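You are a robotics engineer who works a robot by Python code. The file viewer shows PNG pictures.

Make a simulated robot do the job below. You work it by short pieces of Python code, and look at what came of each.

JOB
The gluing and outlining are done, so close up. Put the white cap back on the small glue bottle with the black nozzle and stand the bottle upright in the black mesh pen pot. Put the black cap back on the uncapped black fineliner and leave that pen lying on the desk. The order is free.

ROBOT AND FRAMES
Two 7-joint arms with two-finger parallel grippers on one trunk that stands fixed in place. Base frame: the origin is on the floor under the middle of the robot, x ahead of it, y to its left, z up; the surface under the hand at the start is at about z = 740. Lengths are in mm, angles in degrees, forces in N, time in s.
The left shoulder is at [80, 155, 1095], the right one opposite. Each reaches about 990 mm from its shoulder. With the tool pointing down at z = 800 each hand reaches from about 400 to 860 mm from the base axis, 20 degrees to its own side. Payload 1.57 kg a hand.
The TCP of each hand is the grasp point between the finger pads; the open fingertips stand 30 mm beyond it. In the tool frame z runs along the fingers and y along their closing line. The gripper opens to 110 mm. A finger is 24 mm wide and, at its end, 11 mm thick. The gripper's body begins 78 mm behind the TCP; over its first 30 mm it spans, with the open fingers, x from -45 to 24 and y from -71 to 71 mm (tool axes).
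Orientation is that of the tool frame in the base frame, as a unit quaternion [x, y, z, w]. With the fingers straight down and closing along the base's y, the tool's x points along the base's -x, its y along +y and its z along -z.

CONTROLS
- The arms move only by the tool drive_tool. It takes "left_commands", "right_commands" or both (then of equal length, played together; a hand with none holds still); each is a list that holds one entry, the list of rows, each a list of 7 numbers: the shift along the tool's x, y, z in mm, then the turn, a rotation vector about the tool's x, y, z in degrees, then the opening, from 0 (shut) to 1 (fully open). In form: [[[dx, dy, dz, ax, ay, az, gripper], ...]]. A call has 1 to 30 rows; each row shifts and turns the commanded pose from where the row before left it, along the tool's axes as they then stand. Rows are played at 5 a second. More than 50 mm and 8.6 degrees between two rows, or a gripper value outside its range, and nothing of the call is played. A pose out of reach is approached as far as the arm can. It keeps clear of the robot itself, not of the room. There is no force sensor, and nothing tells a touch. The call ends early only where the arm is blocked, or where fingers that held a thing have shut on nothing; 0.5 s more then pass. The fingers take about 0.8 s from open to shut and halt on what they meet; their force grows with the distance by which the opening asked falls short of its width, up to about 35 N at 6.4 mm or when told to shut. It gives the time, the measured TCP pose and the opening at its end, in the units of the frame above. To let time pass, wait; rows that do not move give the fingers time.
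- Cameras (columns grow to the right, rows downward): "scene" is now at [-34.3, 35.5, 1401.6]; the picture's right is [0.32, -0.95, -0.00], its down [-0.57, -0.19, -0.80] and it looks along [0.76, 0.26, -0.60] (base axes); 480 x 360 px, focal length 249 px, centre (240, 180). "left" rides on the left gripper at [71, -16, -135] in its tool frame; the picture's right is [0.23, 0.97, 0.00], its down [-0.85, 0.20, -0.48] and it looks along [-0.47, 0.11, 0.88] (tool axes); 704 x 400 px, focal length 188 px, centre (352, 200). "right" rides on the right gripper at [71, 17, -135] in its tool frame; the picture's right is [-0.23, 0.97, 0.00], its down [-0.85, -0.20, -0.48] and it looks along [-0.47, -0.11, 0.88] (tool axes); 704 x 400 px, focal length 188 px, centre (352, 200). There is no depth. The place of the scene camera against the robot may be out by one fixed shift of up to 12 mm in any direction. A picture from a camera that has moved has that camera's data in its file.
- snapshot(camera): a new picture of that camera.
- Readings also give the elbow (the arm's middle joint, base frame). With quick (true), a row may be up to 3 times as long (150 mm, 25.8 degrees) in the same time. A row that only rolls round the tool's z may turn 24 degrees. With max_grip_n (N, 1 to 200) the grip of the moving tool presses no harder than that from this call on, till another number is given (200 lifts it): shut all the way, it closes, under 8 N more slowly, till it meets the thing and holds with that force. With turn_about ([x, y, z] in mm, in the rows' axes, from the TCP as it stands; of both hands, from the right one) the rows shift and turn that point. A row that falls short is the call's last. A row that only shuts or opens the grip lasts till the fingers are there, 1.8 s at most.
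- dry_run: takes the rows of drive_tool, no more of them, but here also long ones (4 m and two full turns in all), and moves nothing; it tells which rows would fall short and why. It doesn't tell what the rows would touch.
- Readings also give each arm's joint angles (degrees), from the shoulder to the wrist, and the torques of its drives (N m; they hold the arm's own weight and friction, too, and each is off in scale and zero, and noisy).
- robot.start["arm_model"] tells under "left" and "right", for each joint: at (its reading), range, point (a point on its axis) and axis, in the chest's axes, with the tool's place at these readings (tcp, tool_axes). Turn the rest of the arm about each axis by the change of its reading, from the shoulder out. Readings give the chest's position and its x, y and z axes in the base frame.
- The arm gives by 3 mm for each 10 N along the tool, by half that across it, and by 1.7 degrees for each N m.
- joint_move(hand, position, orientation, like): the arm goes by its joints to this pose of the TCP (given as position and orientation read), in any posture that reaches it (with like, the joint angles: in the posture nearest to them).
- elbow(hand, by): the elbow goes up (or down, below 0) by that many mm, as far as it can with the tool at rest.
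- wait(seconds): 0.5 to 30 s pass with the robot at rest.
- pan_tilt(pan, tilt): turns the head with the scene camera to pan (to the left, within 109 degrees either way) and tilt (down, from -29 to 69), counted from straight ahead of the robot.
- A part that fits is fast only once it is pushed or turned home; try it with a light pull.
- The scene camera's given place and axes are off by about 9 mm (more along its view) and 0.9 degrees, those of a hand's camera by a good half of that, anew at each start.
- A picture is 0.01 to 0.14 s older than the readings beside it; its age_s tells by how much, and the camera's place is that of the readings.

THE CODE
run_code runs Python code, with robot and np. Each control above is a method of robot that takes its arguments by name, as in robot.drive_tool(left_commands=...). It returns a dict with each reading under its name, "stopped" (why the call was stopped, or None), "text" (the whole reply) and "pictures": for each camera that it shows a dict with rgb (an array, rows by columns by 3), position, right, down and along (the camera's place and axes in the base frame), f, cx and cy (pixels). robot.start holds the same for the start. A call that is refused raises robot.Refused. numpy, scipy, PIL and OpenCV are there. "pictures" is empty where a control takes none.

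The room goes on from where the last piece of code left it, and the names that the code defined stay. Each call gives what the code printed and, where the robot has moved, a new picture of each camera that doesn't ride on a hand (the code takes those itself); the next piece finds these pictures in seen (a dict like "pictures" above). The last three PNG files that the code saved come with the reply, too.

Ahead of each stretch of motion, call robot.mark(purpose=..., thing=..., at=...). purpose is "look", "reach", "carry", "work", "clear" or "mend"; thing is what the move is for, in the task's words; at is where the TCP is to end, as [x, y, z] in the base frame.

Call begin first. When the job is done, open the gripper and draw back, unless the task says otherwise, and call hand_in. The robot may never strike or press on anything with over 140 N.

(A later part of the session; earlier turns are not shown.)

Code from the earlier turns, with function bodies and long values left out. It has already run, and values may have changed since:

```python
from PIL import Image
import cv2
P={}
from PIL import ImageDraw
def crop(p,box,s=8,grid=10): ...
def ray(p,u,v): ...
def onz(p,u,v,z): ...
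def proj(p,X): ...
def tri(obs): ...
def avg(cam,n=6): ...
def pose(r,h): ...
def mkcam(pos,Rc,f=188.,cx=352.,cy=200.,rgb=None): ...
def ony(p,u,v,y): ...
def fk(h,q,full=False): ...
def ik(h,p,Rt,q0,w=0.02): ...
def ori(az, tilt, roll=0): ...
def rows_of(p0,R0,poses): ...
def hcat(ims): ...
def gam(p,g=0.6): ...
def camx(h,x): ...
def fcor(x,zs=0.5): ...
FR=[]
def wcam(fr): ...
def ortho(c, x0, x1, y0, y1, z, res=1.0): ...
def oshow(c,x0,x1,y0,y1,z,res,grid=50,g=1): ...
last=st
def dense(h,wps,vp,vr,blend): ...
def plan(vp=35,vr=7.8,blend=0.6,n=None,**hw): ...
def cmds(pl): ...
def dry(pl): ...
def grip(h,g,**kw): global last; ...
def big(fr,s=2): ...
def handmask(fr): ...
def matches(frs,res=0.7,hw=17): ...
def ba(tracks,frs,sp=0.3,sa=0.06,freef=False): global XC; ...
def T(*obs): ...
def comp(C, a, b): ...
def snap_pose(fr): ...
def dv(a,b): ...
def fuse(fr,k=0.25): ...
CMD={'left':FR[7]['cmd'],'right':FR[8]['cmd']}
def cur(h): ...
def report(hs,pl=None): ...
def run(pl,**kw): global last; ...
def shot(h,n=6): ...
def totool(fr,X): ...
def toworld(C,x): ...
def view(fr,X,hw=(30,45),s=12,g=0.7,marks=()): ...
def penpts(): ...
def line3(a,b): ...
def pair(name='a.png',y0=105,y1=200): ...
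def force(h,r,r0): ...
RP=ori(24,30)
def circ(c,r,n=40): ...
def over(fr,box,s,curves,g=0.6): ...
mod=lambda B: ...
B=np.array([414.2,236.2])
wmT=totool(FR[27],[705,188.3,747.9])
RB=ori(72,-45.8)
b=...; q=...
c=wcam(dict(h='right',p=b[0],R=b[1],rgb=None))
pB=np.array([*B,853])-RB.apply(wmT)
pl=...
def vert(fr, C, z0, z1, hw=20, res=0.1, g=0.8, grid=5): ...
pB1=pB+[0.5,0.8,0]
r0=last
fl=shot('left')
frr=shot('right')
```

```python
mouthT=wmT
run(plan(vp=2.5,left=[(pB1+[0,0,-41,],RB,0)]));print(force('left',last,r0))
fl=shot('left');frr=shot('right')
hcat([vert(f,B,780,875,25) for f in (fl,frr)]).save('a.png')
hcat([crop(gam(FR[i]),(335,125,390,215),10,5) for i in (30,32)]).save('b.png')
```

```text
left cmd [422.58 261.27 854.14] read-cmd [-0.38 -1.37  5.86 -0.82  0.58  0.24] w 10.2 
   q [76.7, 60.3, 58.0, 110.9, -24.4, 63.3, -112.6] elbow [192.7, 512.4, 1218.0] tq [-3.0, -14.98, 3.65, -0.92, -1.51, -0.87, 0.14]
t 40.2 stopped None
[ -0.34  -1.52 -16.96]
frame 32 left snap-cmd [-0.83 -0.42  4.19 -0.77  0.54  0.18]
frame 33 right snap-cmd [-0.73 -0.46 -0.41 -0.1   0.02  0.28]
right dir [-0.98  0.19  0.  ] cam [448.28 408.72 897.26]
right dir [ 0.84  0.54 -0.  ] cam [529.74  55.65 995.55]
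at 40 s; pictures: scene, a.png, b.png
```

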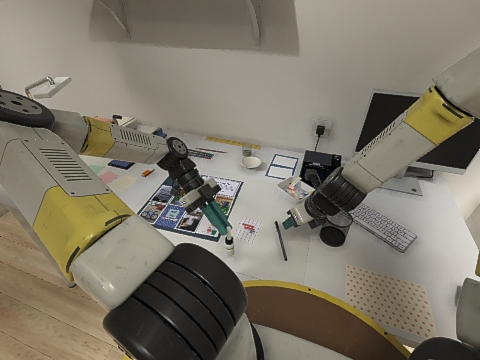

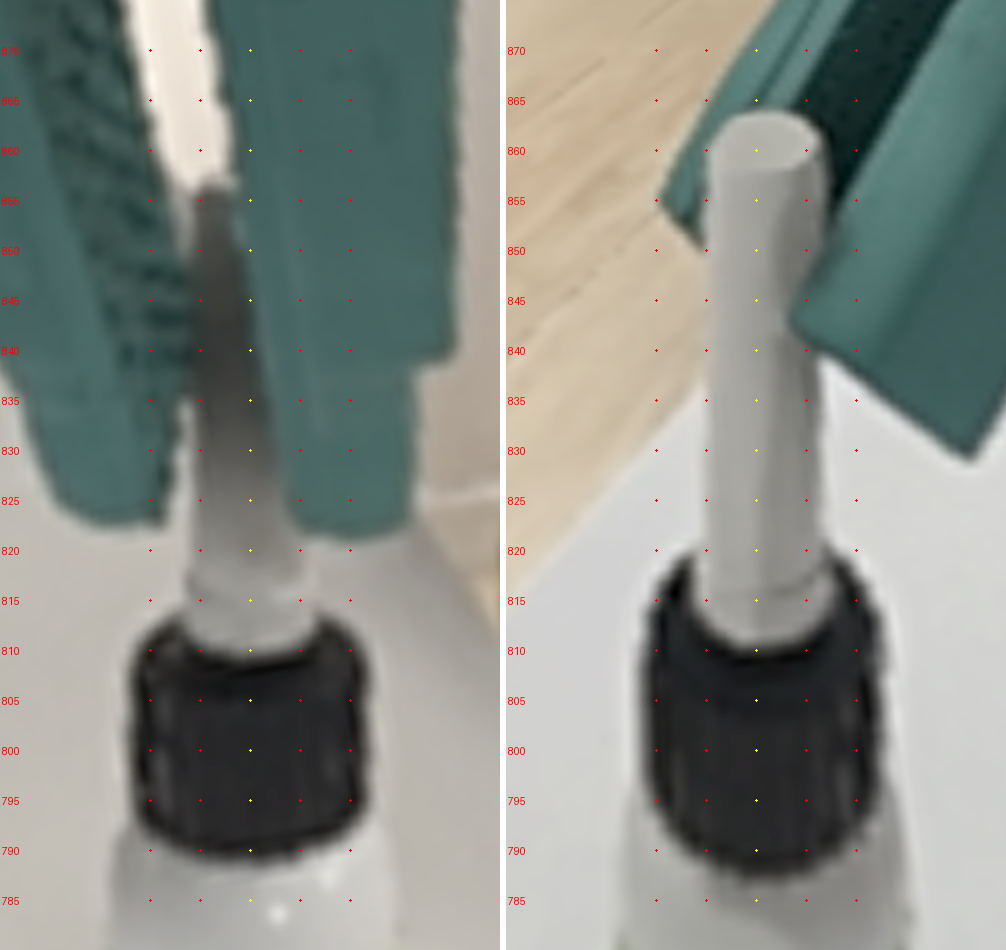

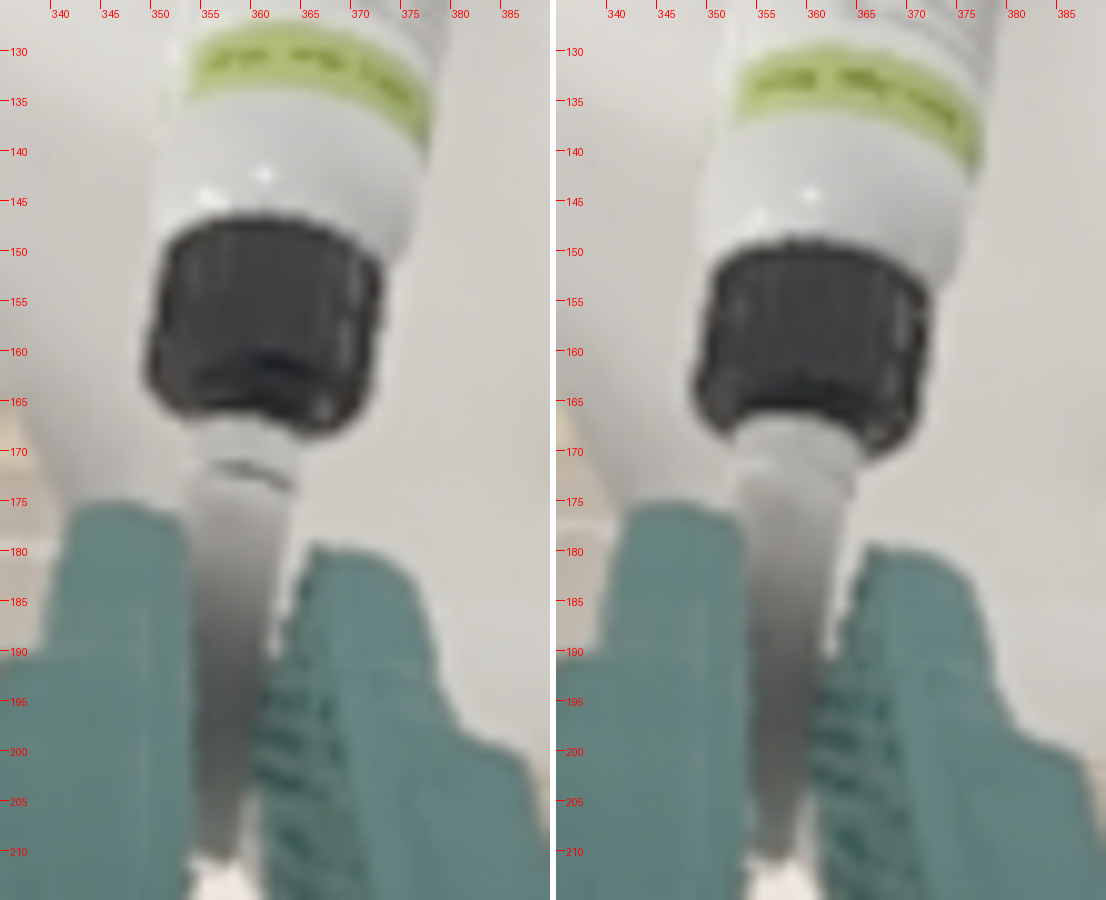

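```python
run(plan(vp=4,left=[(pB1+[0,0,-27,],RB,0)]));print(force('left',last,r0))
fl=shot('left');frr=shot('right')
hcat([vert(FR[i],B,725,880,25,0.14) for i in (29,31,33,35)]).save('a.png')
hcat([crop(gam(FR[i],0.5),(340,120,385,185),10,5) for i in (30,32,34)]).save('b.png')
```

```text
left cmd [422.58 261.27 868.14] read-cmd [-1.08  0.23 -0.14 -0.16  0.29  0.22] w 10.2 
   q [77.2, 58.8, 58.8, 111.9, -24.0, 63.1, -112.2] elbow [189.7, 509.4, 1224.6] tq [-4.02, -18.22, 7.97, -0.82, 1.0, 0.48, 0.06]
t 41.5 stopped None
[-0.46 -0.32 -0.45]
frame 34 left snap-cmd [-1.51 -2.24 -0.67 -0.04  0.31  0.28]
frame 35 right snap-cmd [-0.75 -0.37 -0.41 -0.1   0.03  0.29]
right dir [ 0.84  0.54 -0.  ] cam [529.75  55.7  995.56]
right dir [ 0.84  0.54 -0.  ] cam [529.77  55.67 995.55]
right dir [ 0.84  0.54 -0.  ] cam [529.74  55.65 995.55]
right dir [ 0.84  0.54 -0.  ] cam [529.74  55.67 995.55]
at 42 s; pictures: scene, a.png, b.png
```

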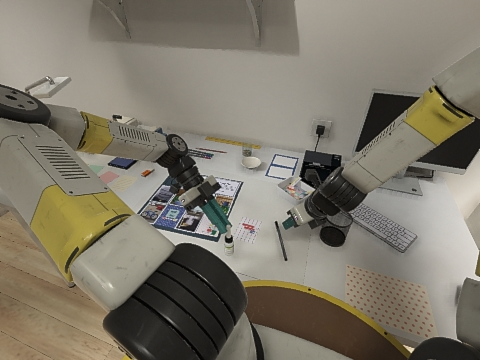

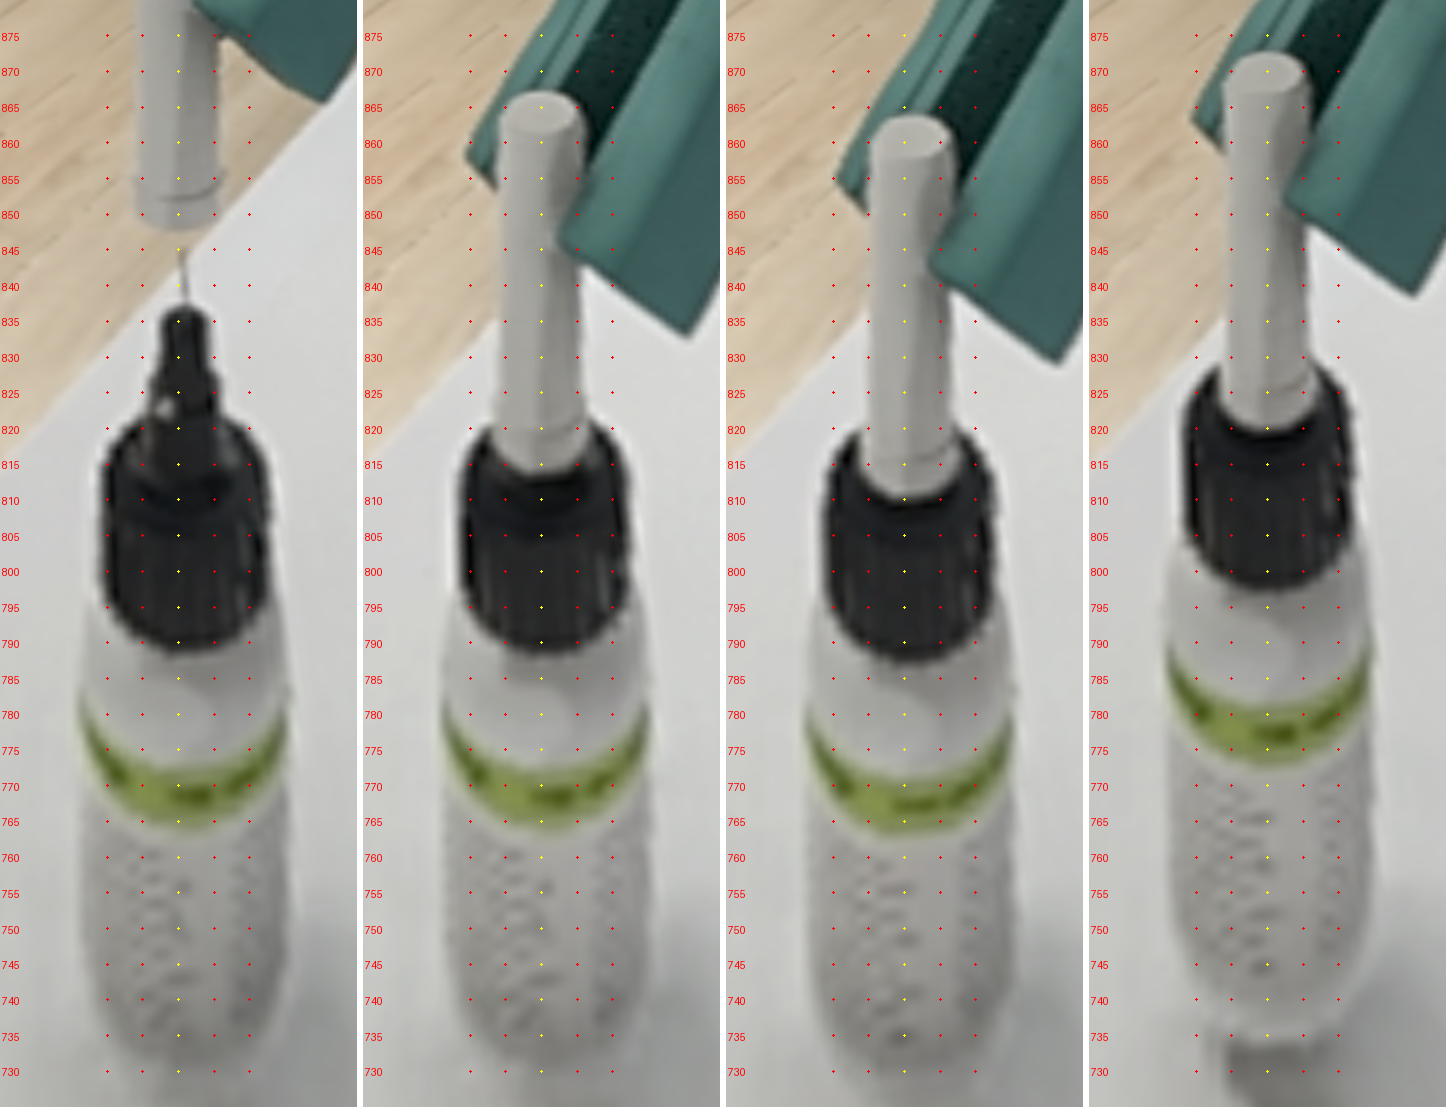

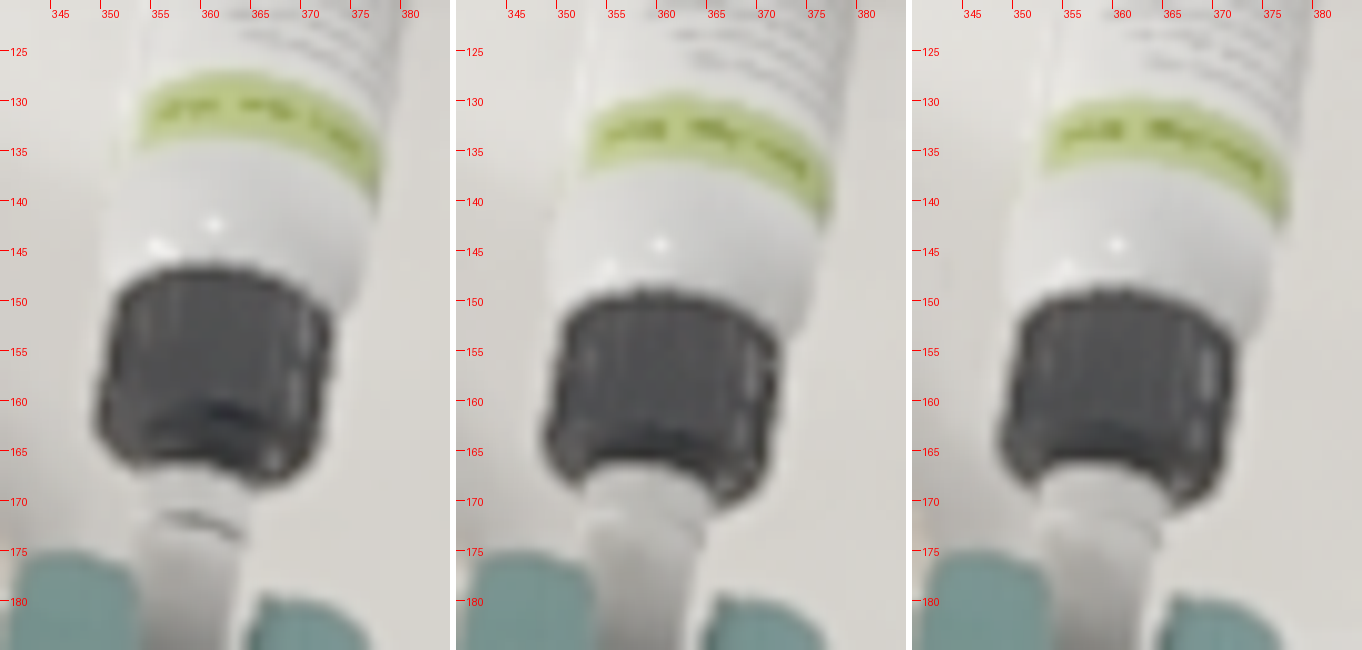

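```python
PC=np.array([589,-59.5])
pm=[circ([*PC,836],42),circ([*PC,740],42),circ([*PC,742],1)]
hcat([over(FR[29],(435,170,615,295),4,pm),over(FR[4],(478,165,682,285),3,pm)]).save('a.png')
hcat([over(FR[3],(325,135,405,215),8,pm),over(FR[28],(420,170,485,240),9,pm)]).save('b.png')
over(FR[25],(490,20,704,215),5,pm).save('c.png')
```

```text
at 42 s; pictures: a.png, b.png, c.png
```

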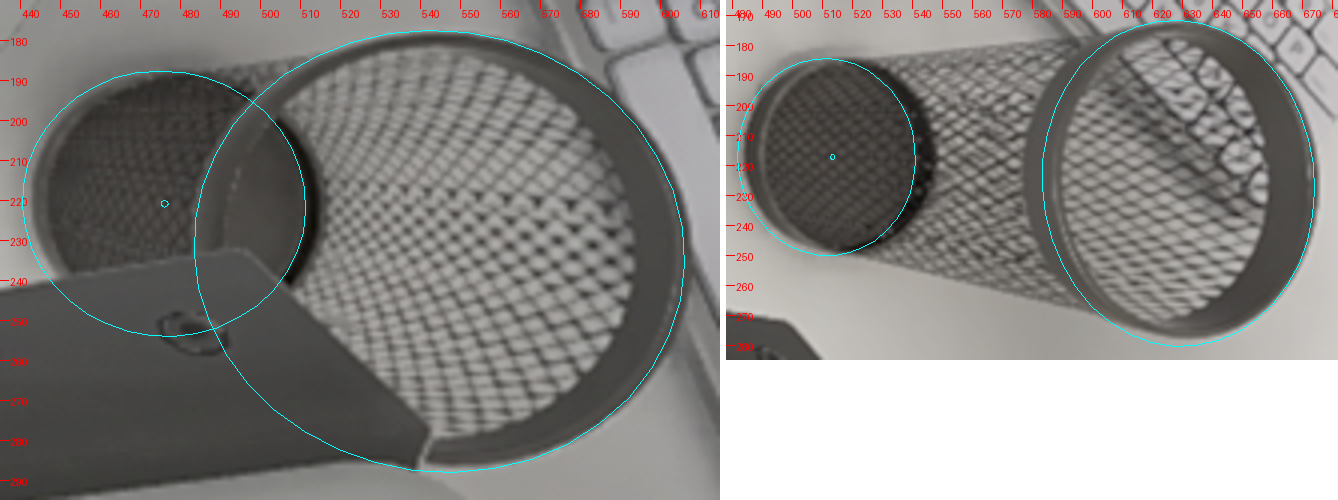

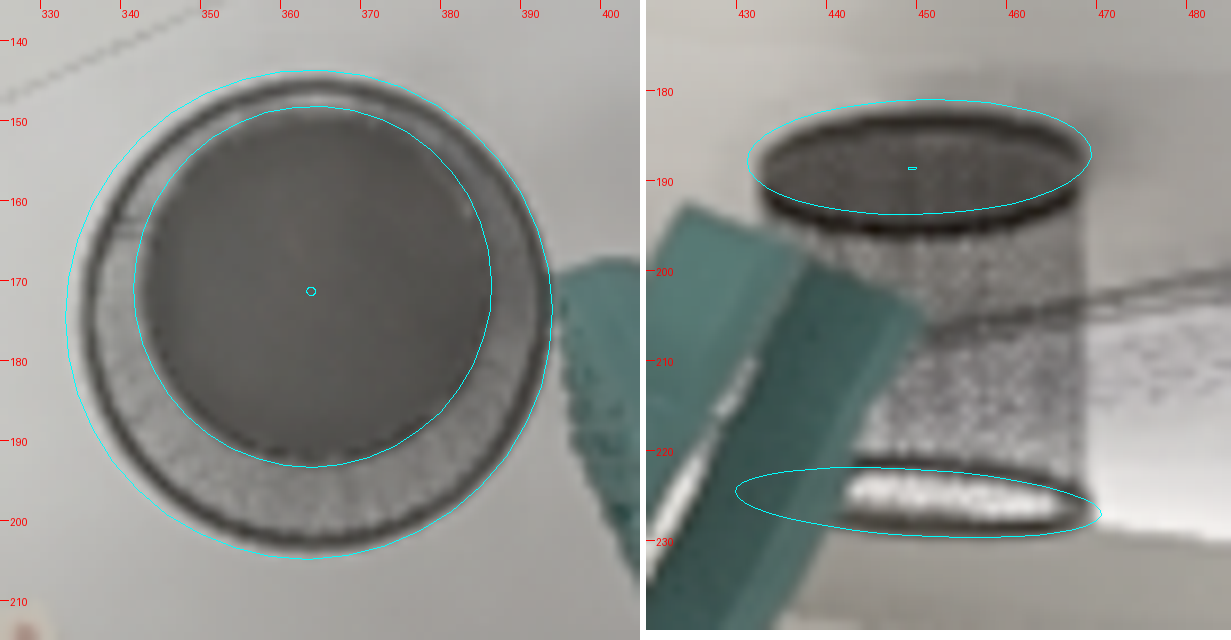

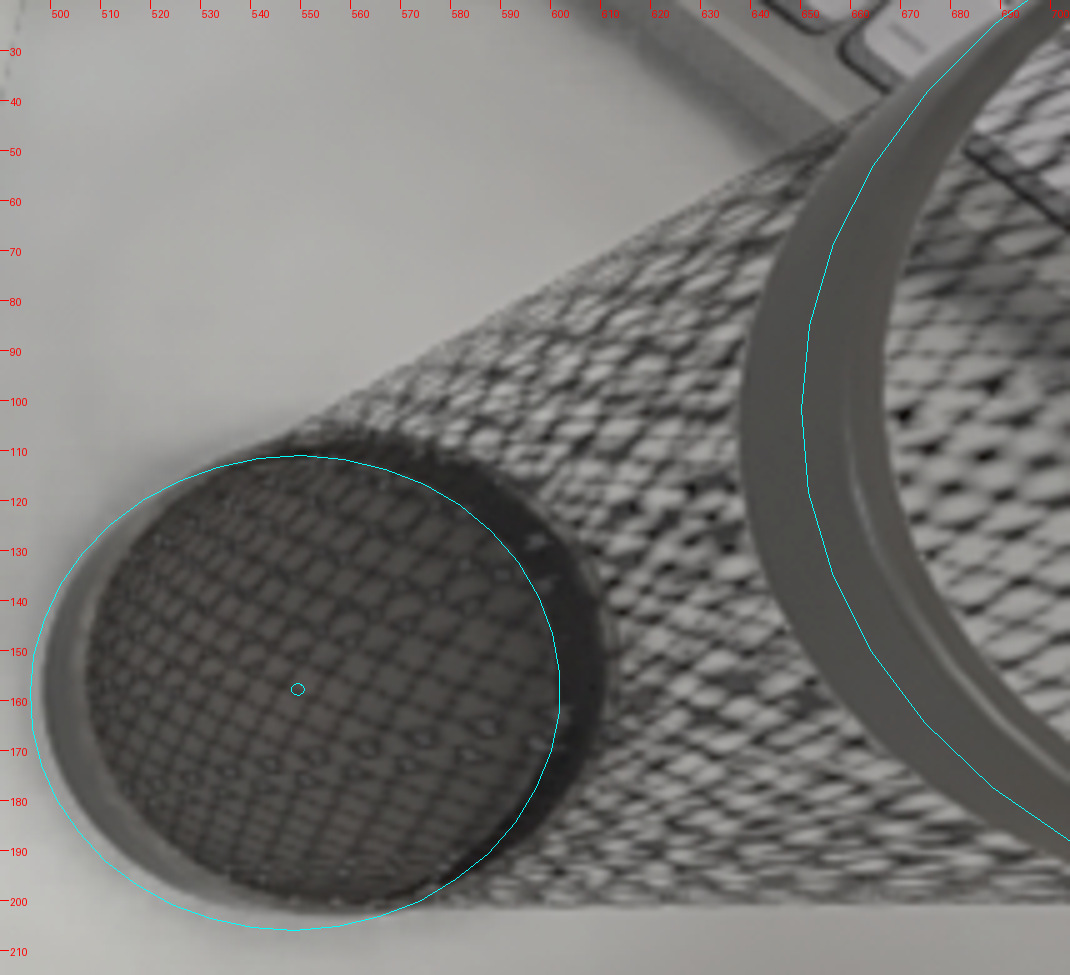

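```python
PC=np.array([590,-60.])
botT=RB.inv().apply(np.array([414.5,236.7,741.5+8.5])-CMD['left'][0])
RQ=ori(112,-45.8)
at=lambda X,Rr:np.array(X,float)-Rr.apply(botT)
pl=plan(vp=28,left=[(at([425,230,835],RB),RB,0),(at([500,110,872],ori(90,-45.8)),ori(90,-45.8),0),(at([*PC,872],RQ),RQ,0),(at([*PC,749],RQ),RQ,0)],
        right=[([505,20,935],ori(52,28),0.3),([500,-160,975],ori(60,24),0.5),([510,-310,975],ori(66,20),0.7)])
# let the right hand be out of the way early
n=len(pl['left']);pr=plan(right=[([505,20,935],ori(52,28),0.3),([500,-160,975],ori(60,24),0.5),([510,-290,975],ori(66,20),0.7)])['right']
pl['right']=pr+[pr[-1]]*(n-len(pr))
dry(pl)
for a,b in zip(pl['left'],pl['right']):
    print('bottom',toworld(a,botT).round(),'wrist',toworld(a,[0,0,-243]).round(),'rtip',toworld(b,[0,0,30]).round(),'rcam',toworld(b,[75,17,-135]).round())
```

```text
22 rows: every row is in reach
bottom [415. 236. 757.] wrist [ 477.  426. 1044.] rtip [529.  75. 827.] rcam [ 530.   51. 1007.]
bottom [418. 235. 777.] wrist [ 480.  425. 1064.] rtip [524.  63. 849.] rcam [ 527.   40. 1030.]
bottom [421. 232. 803.] wrist [ 483.  423. 1091.] rtip [519.  46. 879.] rcam [ 524.   25. 1060.]
bottom [426. 227. 827.] wrist [ 486.  418. 1114.] rtip [515.  26. 904.] rcam [ 521.    7. 1085.]
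bottom [437. 210. 840.] wrist [ 489.  404. 1128.] rtip [512.  -5. 916.] rcam [ 521.  -22. 1097.]
bottom [451. 188. 848.] wrist [ 492.  384. 1135.] rtip [511. -39. 924.] rcam [ 521.  -53. 1105.]
bottom [465. 165. 855.] wrist [ 494.  363. 1143.] rtip [509. -73. 931.] rcam [ 521.  -85. 1112.]
bottom [480. 142. 862.] wrist [ 497.  341. 1150.] rtip [ 508. -107.  938.] rcam [ 521. -117. 1120.]
bottom [494. 119. 868.] wrist [ 499.  319. 1156.] rtip [ 507. -141.  945.] rcam [ 522. -149. 1126.]
bottom [507.  95. 872.] wrist [ 501.  295. 1159.] rtip [ 508. -176.  947.] rcam [ 525. -180. 1128.]
bottom [520.  71. 872.] wrist [ 503.  271. 1160.] rtip [ 510. -211.  947.] rcam [ 528. -212. 1128.]
bottom [533.  47. 872.] wrist [ 505.  245. 1160.] rtip [ 512. -246.  947.] rcam [ 532. -243. 1128.]
bottom [546.  23. 872.] wrist [ 507.  219. 1160.] rtip [ 514. -272.  947.] rcam [ 535. -267. 1128.]
bottom [559.  -1. 872.] wrist [ 509.  192. 1160.] rtip [ 514. -281.  947.] rcam [ 535. -275. 1128.]
bottom [572. -25. 872.] wrist [ 512.  165. 1159.] rtip [ 514. -281.  947.] rcam [ 535. -275. 1128.]
bottom [583. -47. 870.] wrist [ 514.  140. 1157.] rtip [ 514. -281.  947.] rcam [ 535. -275. 1128.]
bottom [589. -59. 855.] wrist [ 515.  127. 1143.] rtip [ 514. -281.  947.] rcam [ 535. -275. 1128.]
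bottom [590. -60. 830.] wrist [ 515.  126. 1117.] rtip [ 514. -281.  947.] rcam [ 535. -275. 1128.]
bottom [590. -60. 803.] wrist [ 515.  126. 1090.] rtip [ 514. -281.  947.] rcam [ 535. -275. 1128.]
bottom [590. -60. 776.] wrist [ 515.  126. 1063.] rtip [ 514. -281.  947.] rcam [ 535. -275. 1128.]
bottom [590. -60. 756.] wrist [ 515.  126. 1043.] rtip [ 514. -281.  947.] rcam [ 535. -275. 1128.]
bottom [590. -60. 749.] wrist [ 515.  126. 1037.] rtip [ 514. -281.  947.] rcam [ 535. -275. 1128.]
at 42 s; pictures: scene
```

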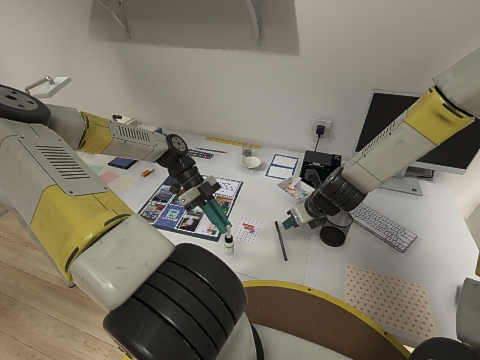

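```python
pr=plan(right=[([505,20,935],ori(52,30),0.3),([505,-140,965],ori(58,29),0.5),([520,-250,965],ori(62,28),0.7)])['right']
pl['right']=pr+[pr[-1]]*(n-len(pr))
dry(pl)
robot.mark(purpose='carry',thing='small glue bottle',at=[float(v) for v in at([*PC,742],RQ)])
run(pl);r0=last
fl=shot('left');frr=shot('right')
hcat([vert(f,PC,700,890,55,0.2,0.5,10) for f in (fl,frr)]).save('a.png');big(fl).save('b.png');big(frr).save('c.png')
```

```text
22 rows: every row is in reach
left cmd [580.4  -35.98 867.14] read-cmd [ 1.   -0.52  0.16  0.23 -0.11 -0.16] w 10.2 
   q [33.2, 54.5, 45.1, 120.2, -8.9, 1.2, -68.2] elbow [373.7, 345.3, 1270.4] tq [-5.61, -17.9, 7.43, -1.37, 0.22, -0.45, 0.12]
right cmd [ 520. -250.  965.] read-cmd [ 0.2  -1.1  -1.3  -0.03  0.01  0.27] w 75.7 
   q [51.3, 22.6, 31.3, 119.8, 13.9, 35.4, 83.1] elbow [210.7, -338.1, 1417.6] tq [-3.11, -13.73, 1.92, -4.6, 0.64, 0.1, 0.1]
t 47.0 stopped None
frame 36 left snap-cmd [ 0.05 -1.18 -2.69  0.22 -0.03 -0.03]
frame 37 right snap-cmd [ 1.94  0.4  -0.64 -0.13 -0.02  0.31]
right dir [-0.88 -0.48  0.  ] cam [505.58  93.43 909.37]
right dir [ 0.96 -0.27  0.  ] cam [ 535.32 -254.87 1115.33]
at 47 s; pictures: scene, a.png, b.png, c.png
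```

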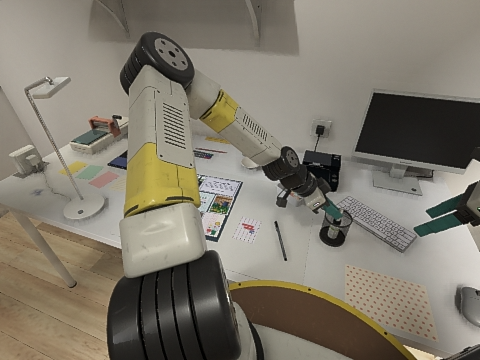

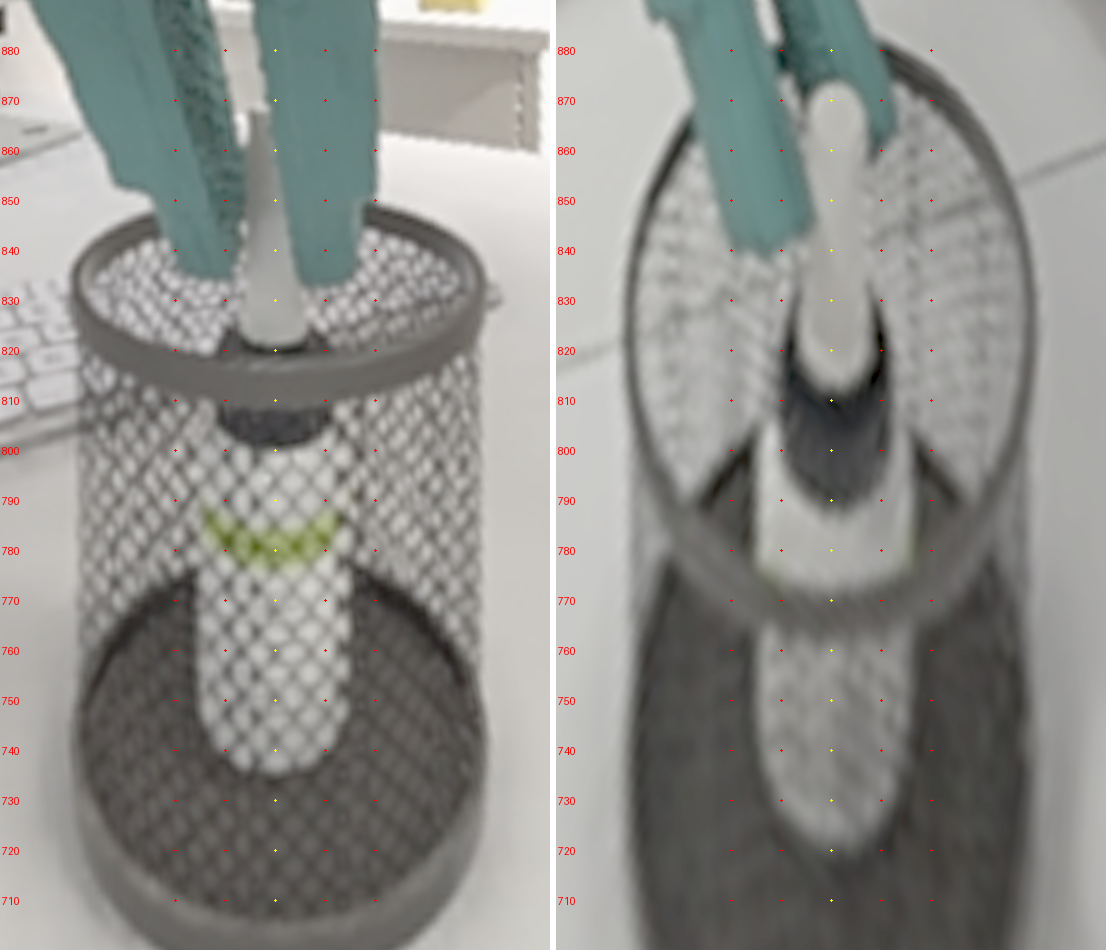

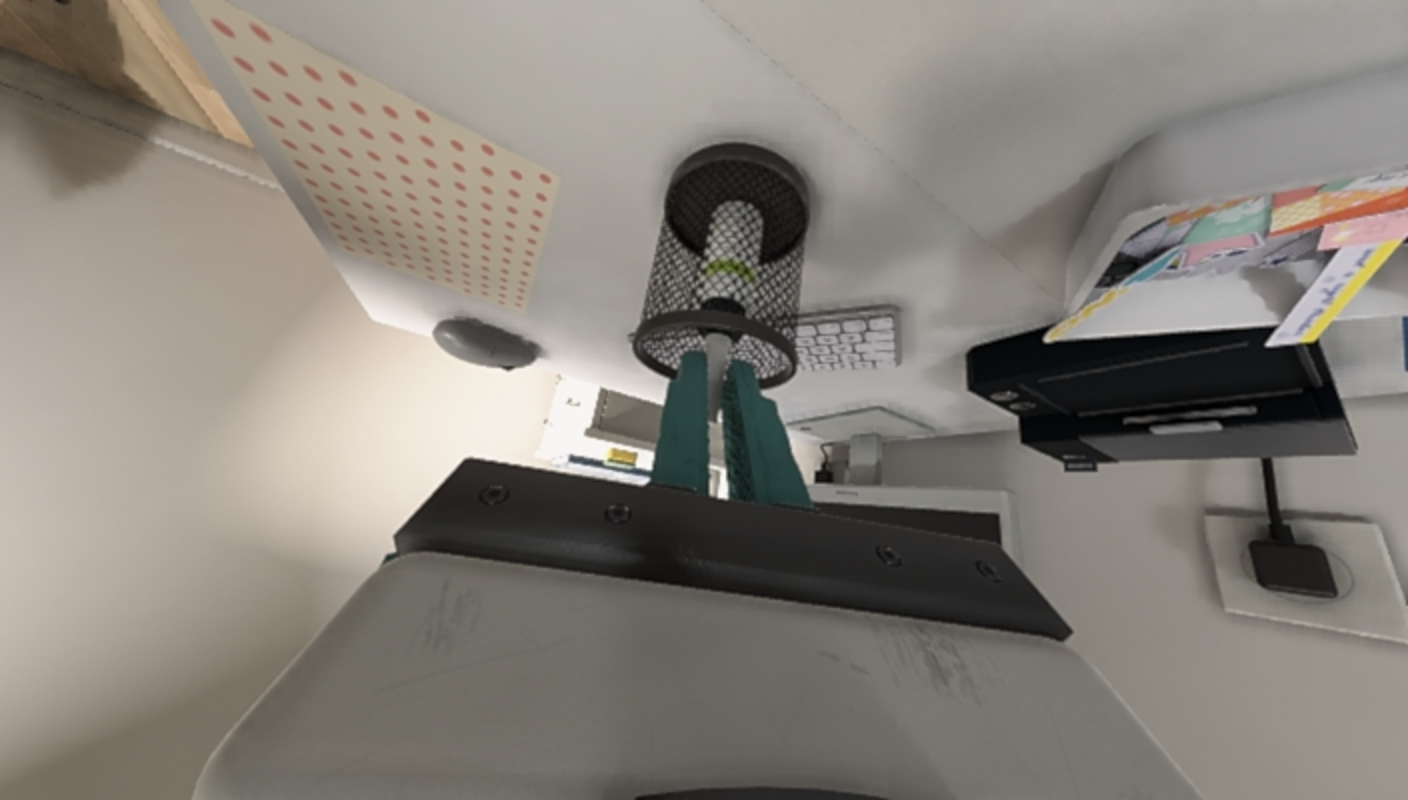

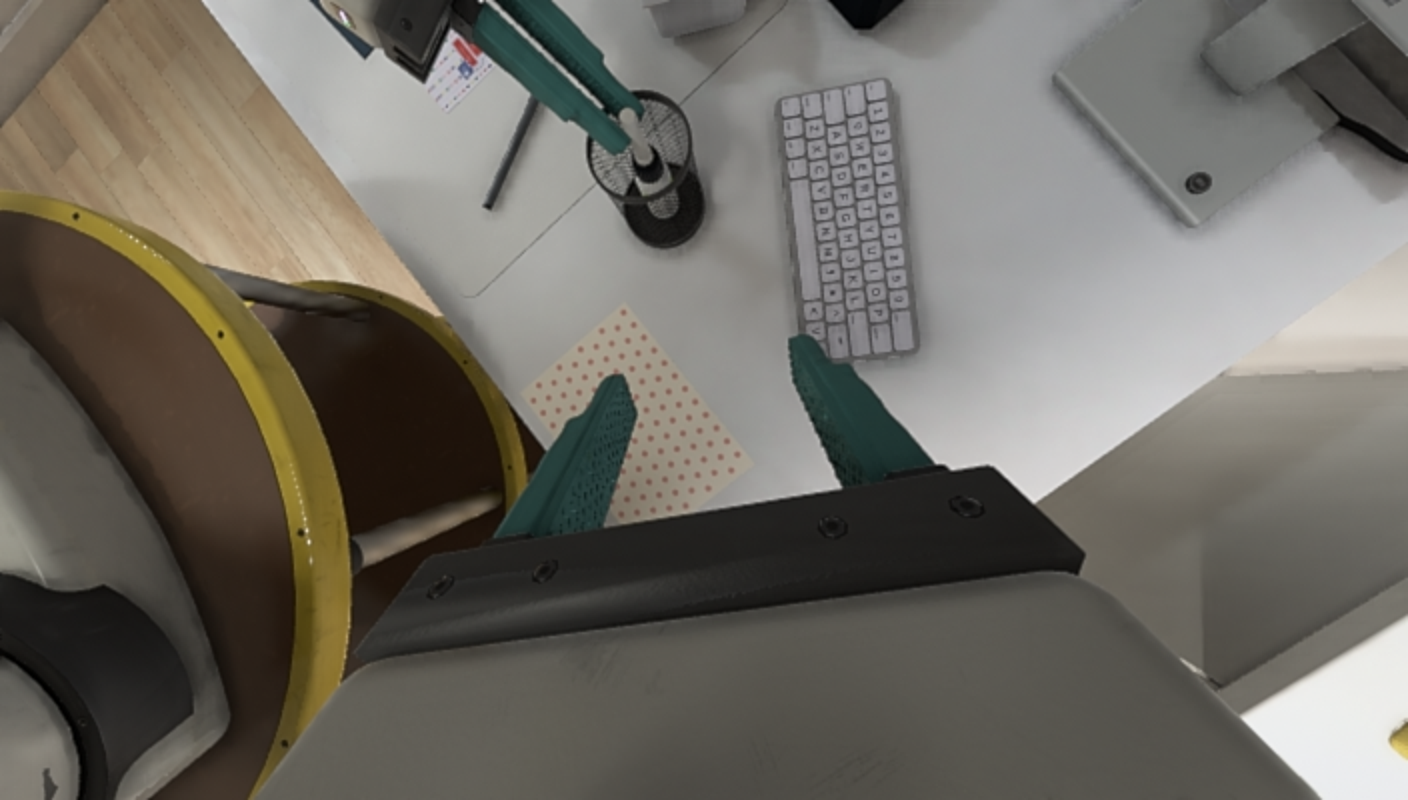

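```python
run(plan(vp=3,left=[(at([*PC,741.2],RQ),RQ,0)]));print(force('left',last,r0))
fl=shot('left');frr=shot('right')
hcat([vert(FR[i],PC,700,890,30,0.2,0.6,10) for i in (37,39)]).save('a.png')
hcat([crop(gam(FR[i]),(310,60,410,200),6) for i in (36,38)]).save('b.png')
```

```text
left cmd [580.4  -35.98 859.34] read-cmd [ 1.   -1.72  3.56 -0.32 -0.36 -0.29] w 10.2 
   q [33.6, 55.6, 45.3, 120.0, -9.4, 0.7, -68.7] elbow [378.3, 349.2, 1267.3] tq [-3.98, -13.93, 2.31, -0.82, 0.0, 0.32, 0.04]
t 48.3 stopped None
[  0.96   0.14 -12.98]
frame 38 left snap-cmd [ 0.95 -0.93  1.33 -0.35 -0.31 -0.22]
frame 39 right snap-cmd [ 1.68  0.7  -0.24 -0.13 -0.03  0.31]
right dir [ 0.96 -0.27  0.  ] cam [ 535.32 -254.87 1115.33]
right dir [ 0.96 -0.27  0.  ] cam [ 535.25 -254.79 1115.42]
at 48 s; pictures: scene, a.png, b.png
```

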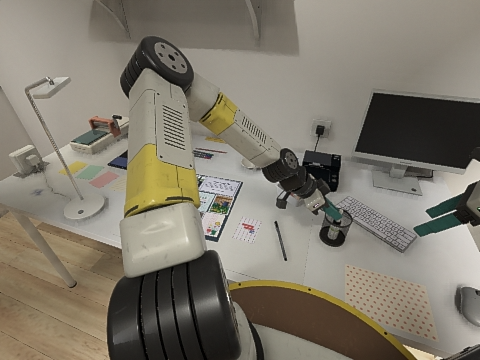

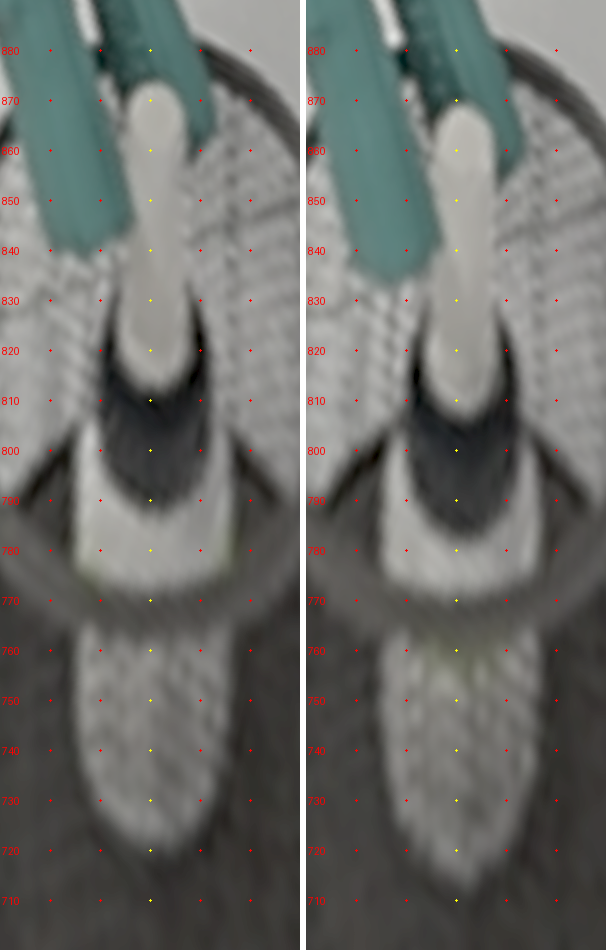

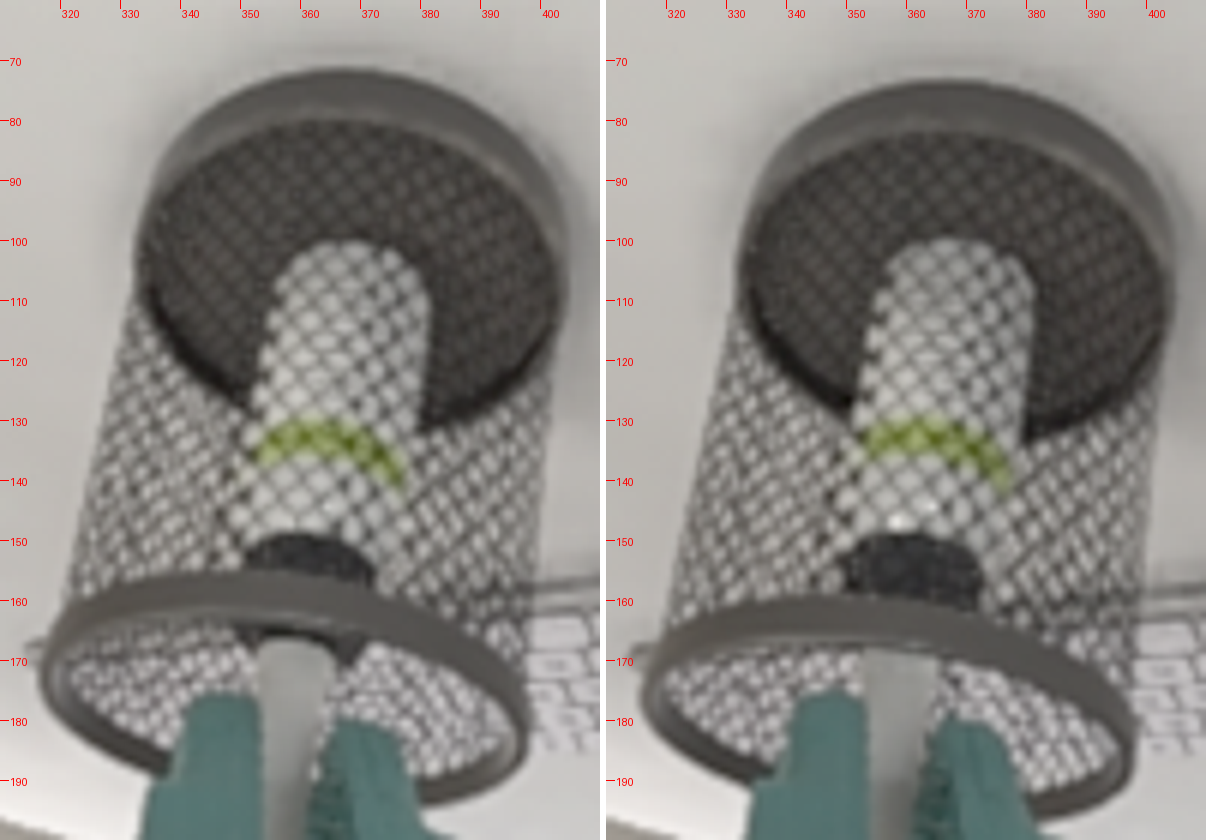

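```python
p1=at([*PC,744.0],RQ)
robot.mark(purpose='clear',thing='small glue bottle',at=[545,90,985])
run({'left':[(p1,RQ,0),(p1,RQ,0),(p1,RQ,0.25)]});print(force('left',last,r0))
fl=shot('left');frr=shot('right')
hcat([vert(f,PC,700,890,55,0.2,0.5,10) for f in (fl,frr)]).save('a.png')
```

```text
left cmd [580.4  -35.98 862.14] read-cmd [ 1.1   0.28 -0.84  0.19 -0.11  0.28] w 27.3 
   q [32.9, 55.0, 44.5, 120.3, -9.0, 0.2, -68.1] elbow [377.1, 345.3, 1266.4] tq [-5.65, -18.61, 7.4, -1.85, 0.18, -0.39, 0.15]
t 49.4 stopped None
[-0.51  0.98  1.43]
frame 40 left snap-cmd [-0.69  0.19 -1.81  0.19  0.04  0.29]
frame 41 right snap-cmd [ 1.85  0.7  -0.44 -0.13 -0.02  0.32]
right dir [-0.88 -0.48  0.  ] cam [505.29  93.58 904.35]
right dir [ 0.96 -0.27  0.  ] cam [ 535.3  -254.8  1115.38]
at 49 s; pictures: scene, a.png
```

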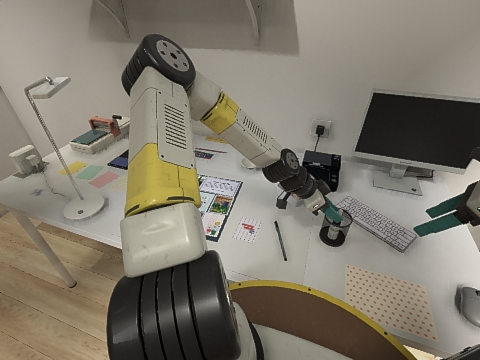

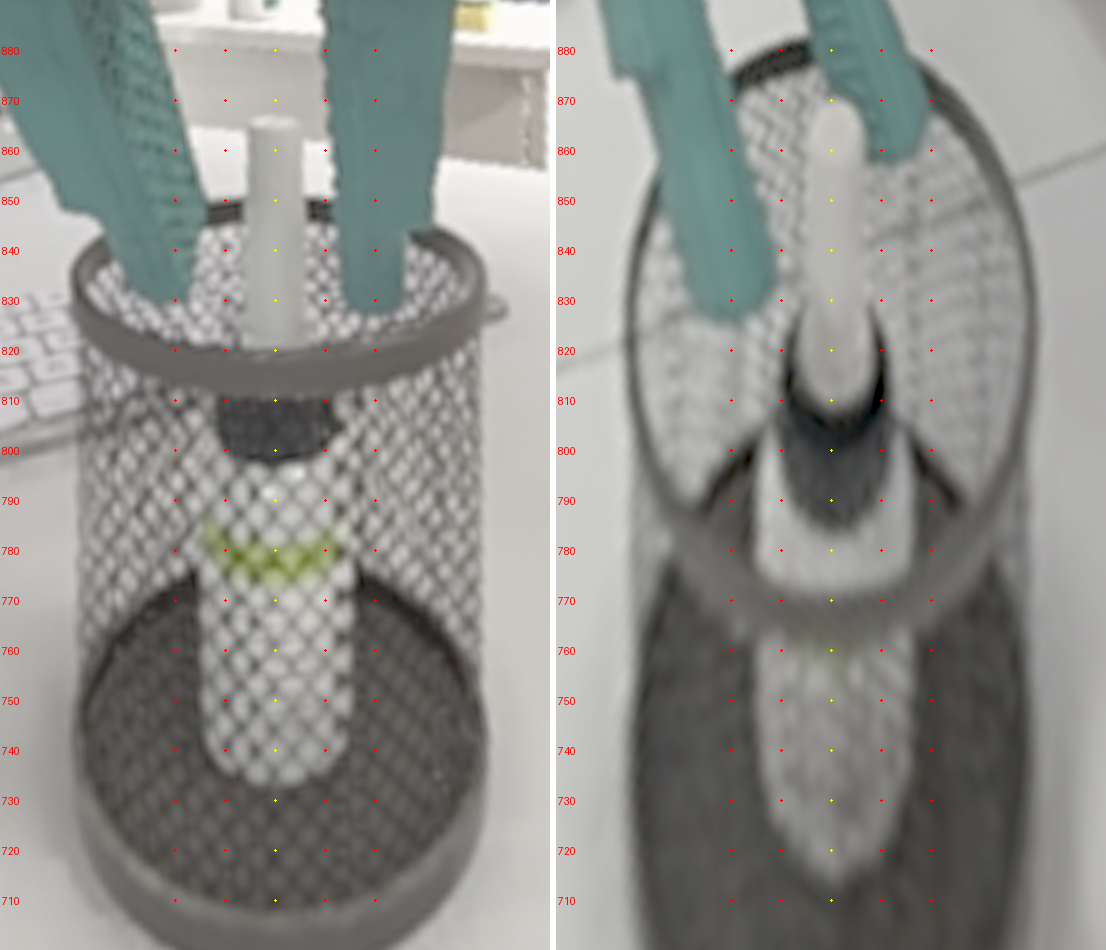

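```python
pl=plan(left=[(p1+[-7,17,50],RQ,0.25),([545,90,985],ori(112,-30),0.7)])
dry(pl);run(pl)
fl=shot('left');frr=shot('right');sc=avg('scene')
big(fl).save('a.png');crop(gam(frr,0.8),(200,0,380,135),7).save('b.png')
hcat([crop(p,(170,120,440,300),3,0) for p in (P['scene'],sc)]).save('c.png')
```

```text
8 rows: every row is in reach
left cmd [545.  90. 985.] read-cmd [ 0.1   0.8  -0.2  -0.05 -0.02  0.03] w 77.5 
   q [45.7, 28.5, 51.0, 121.2, -6.3, 28.7, -64.2] elbow [249.0, 335.6, 1403.0] tq [-4.33, -14.69, 4.91, -4.72, 0.47, -0.46, 0.18]
t 51.5 stopped None
frame 42 left snap-cmd [-0.51 -0.29 -2.32  0.01  0.2  -0.01]
frame 43 right snap-cmd [ 1.93  0.81 -0.43 -0.12 -0.01  0.32]
at 51 s; pictures: scene, a.png, b.png, c.png
```

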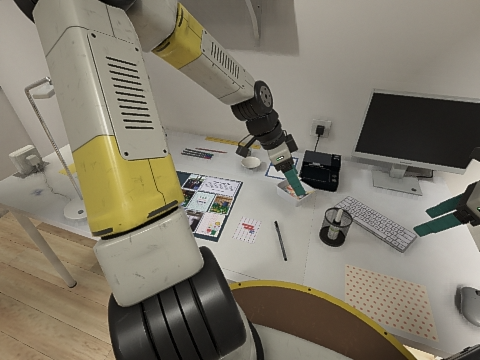

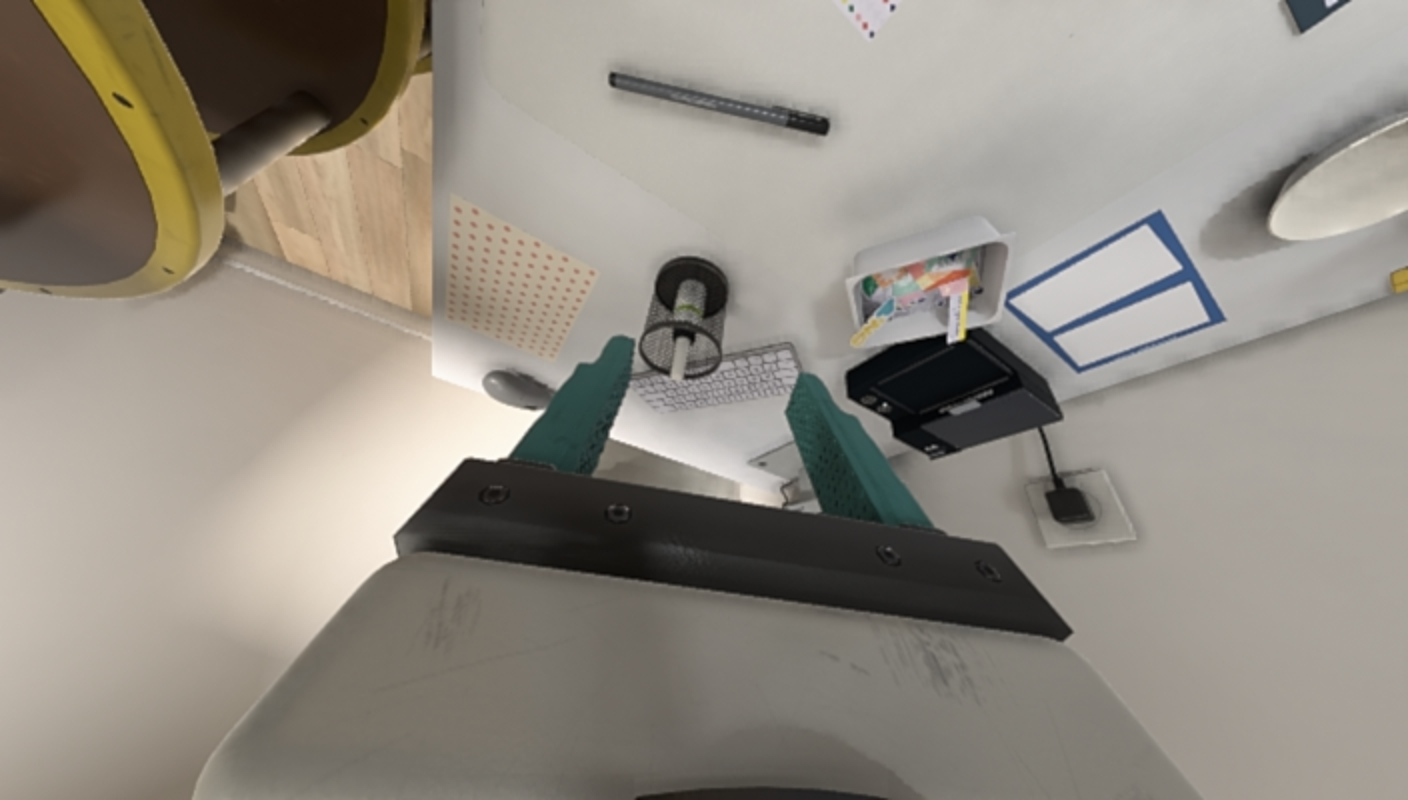

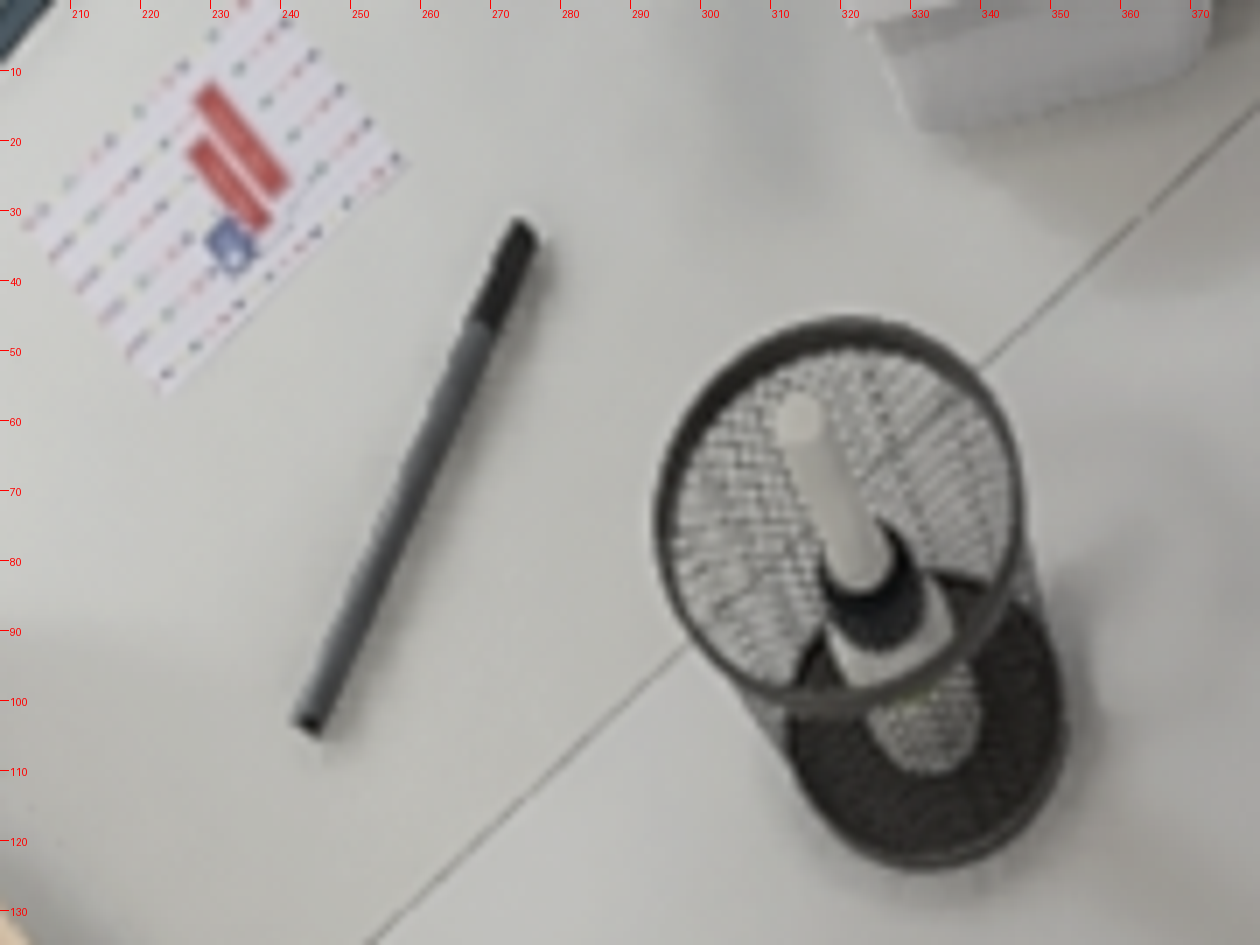

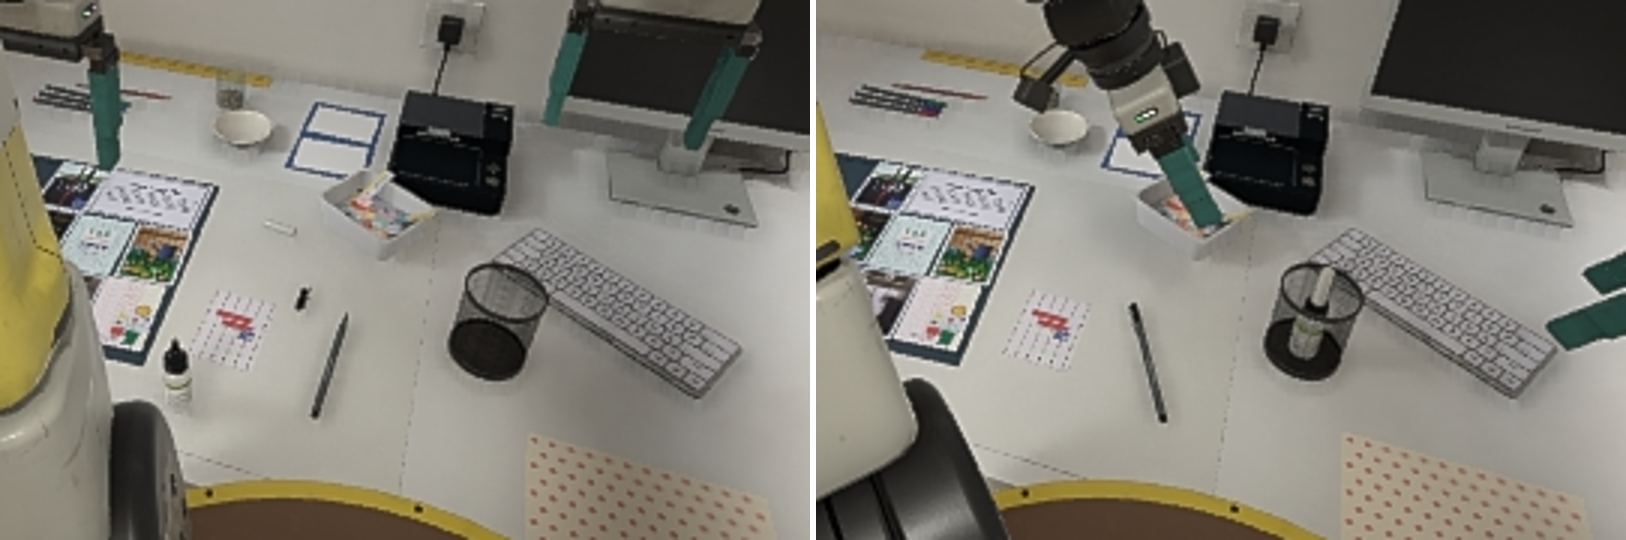

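Request:
hand_in()

```text
Handed in.
```

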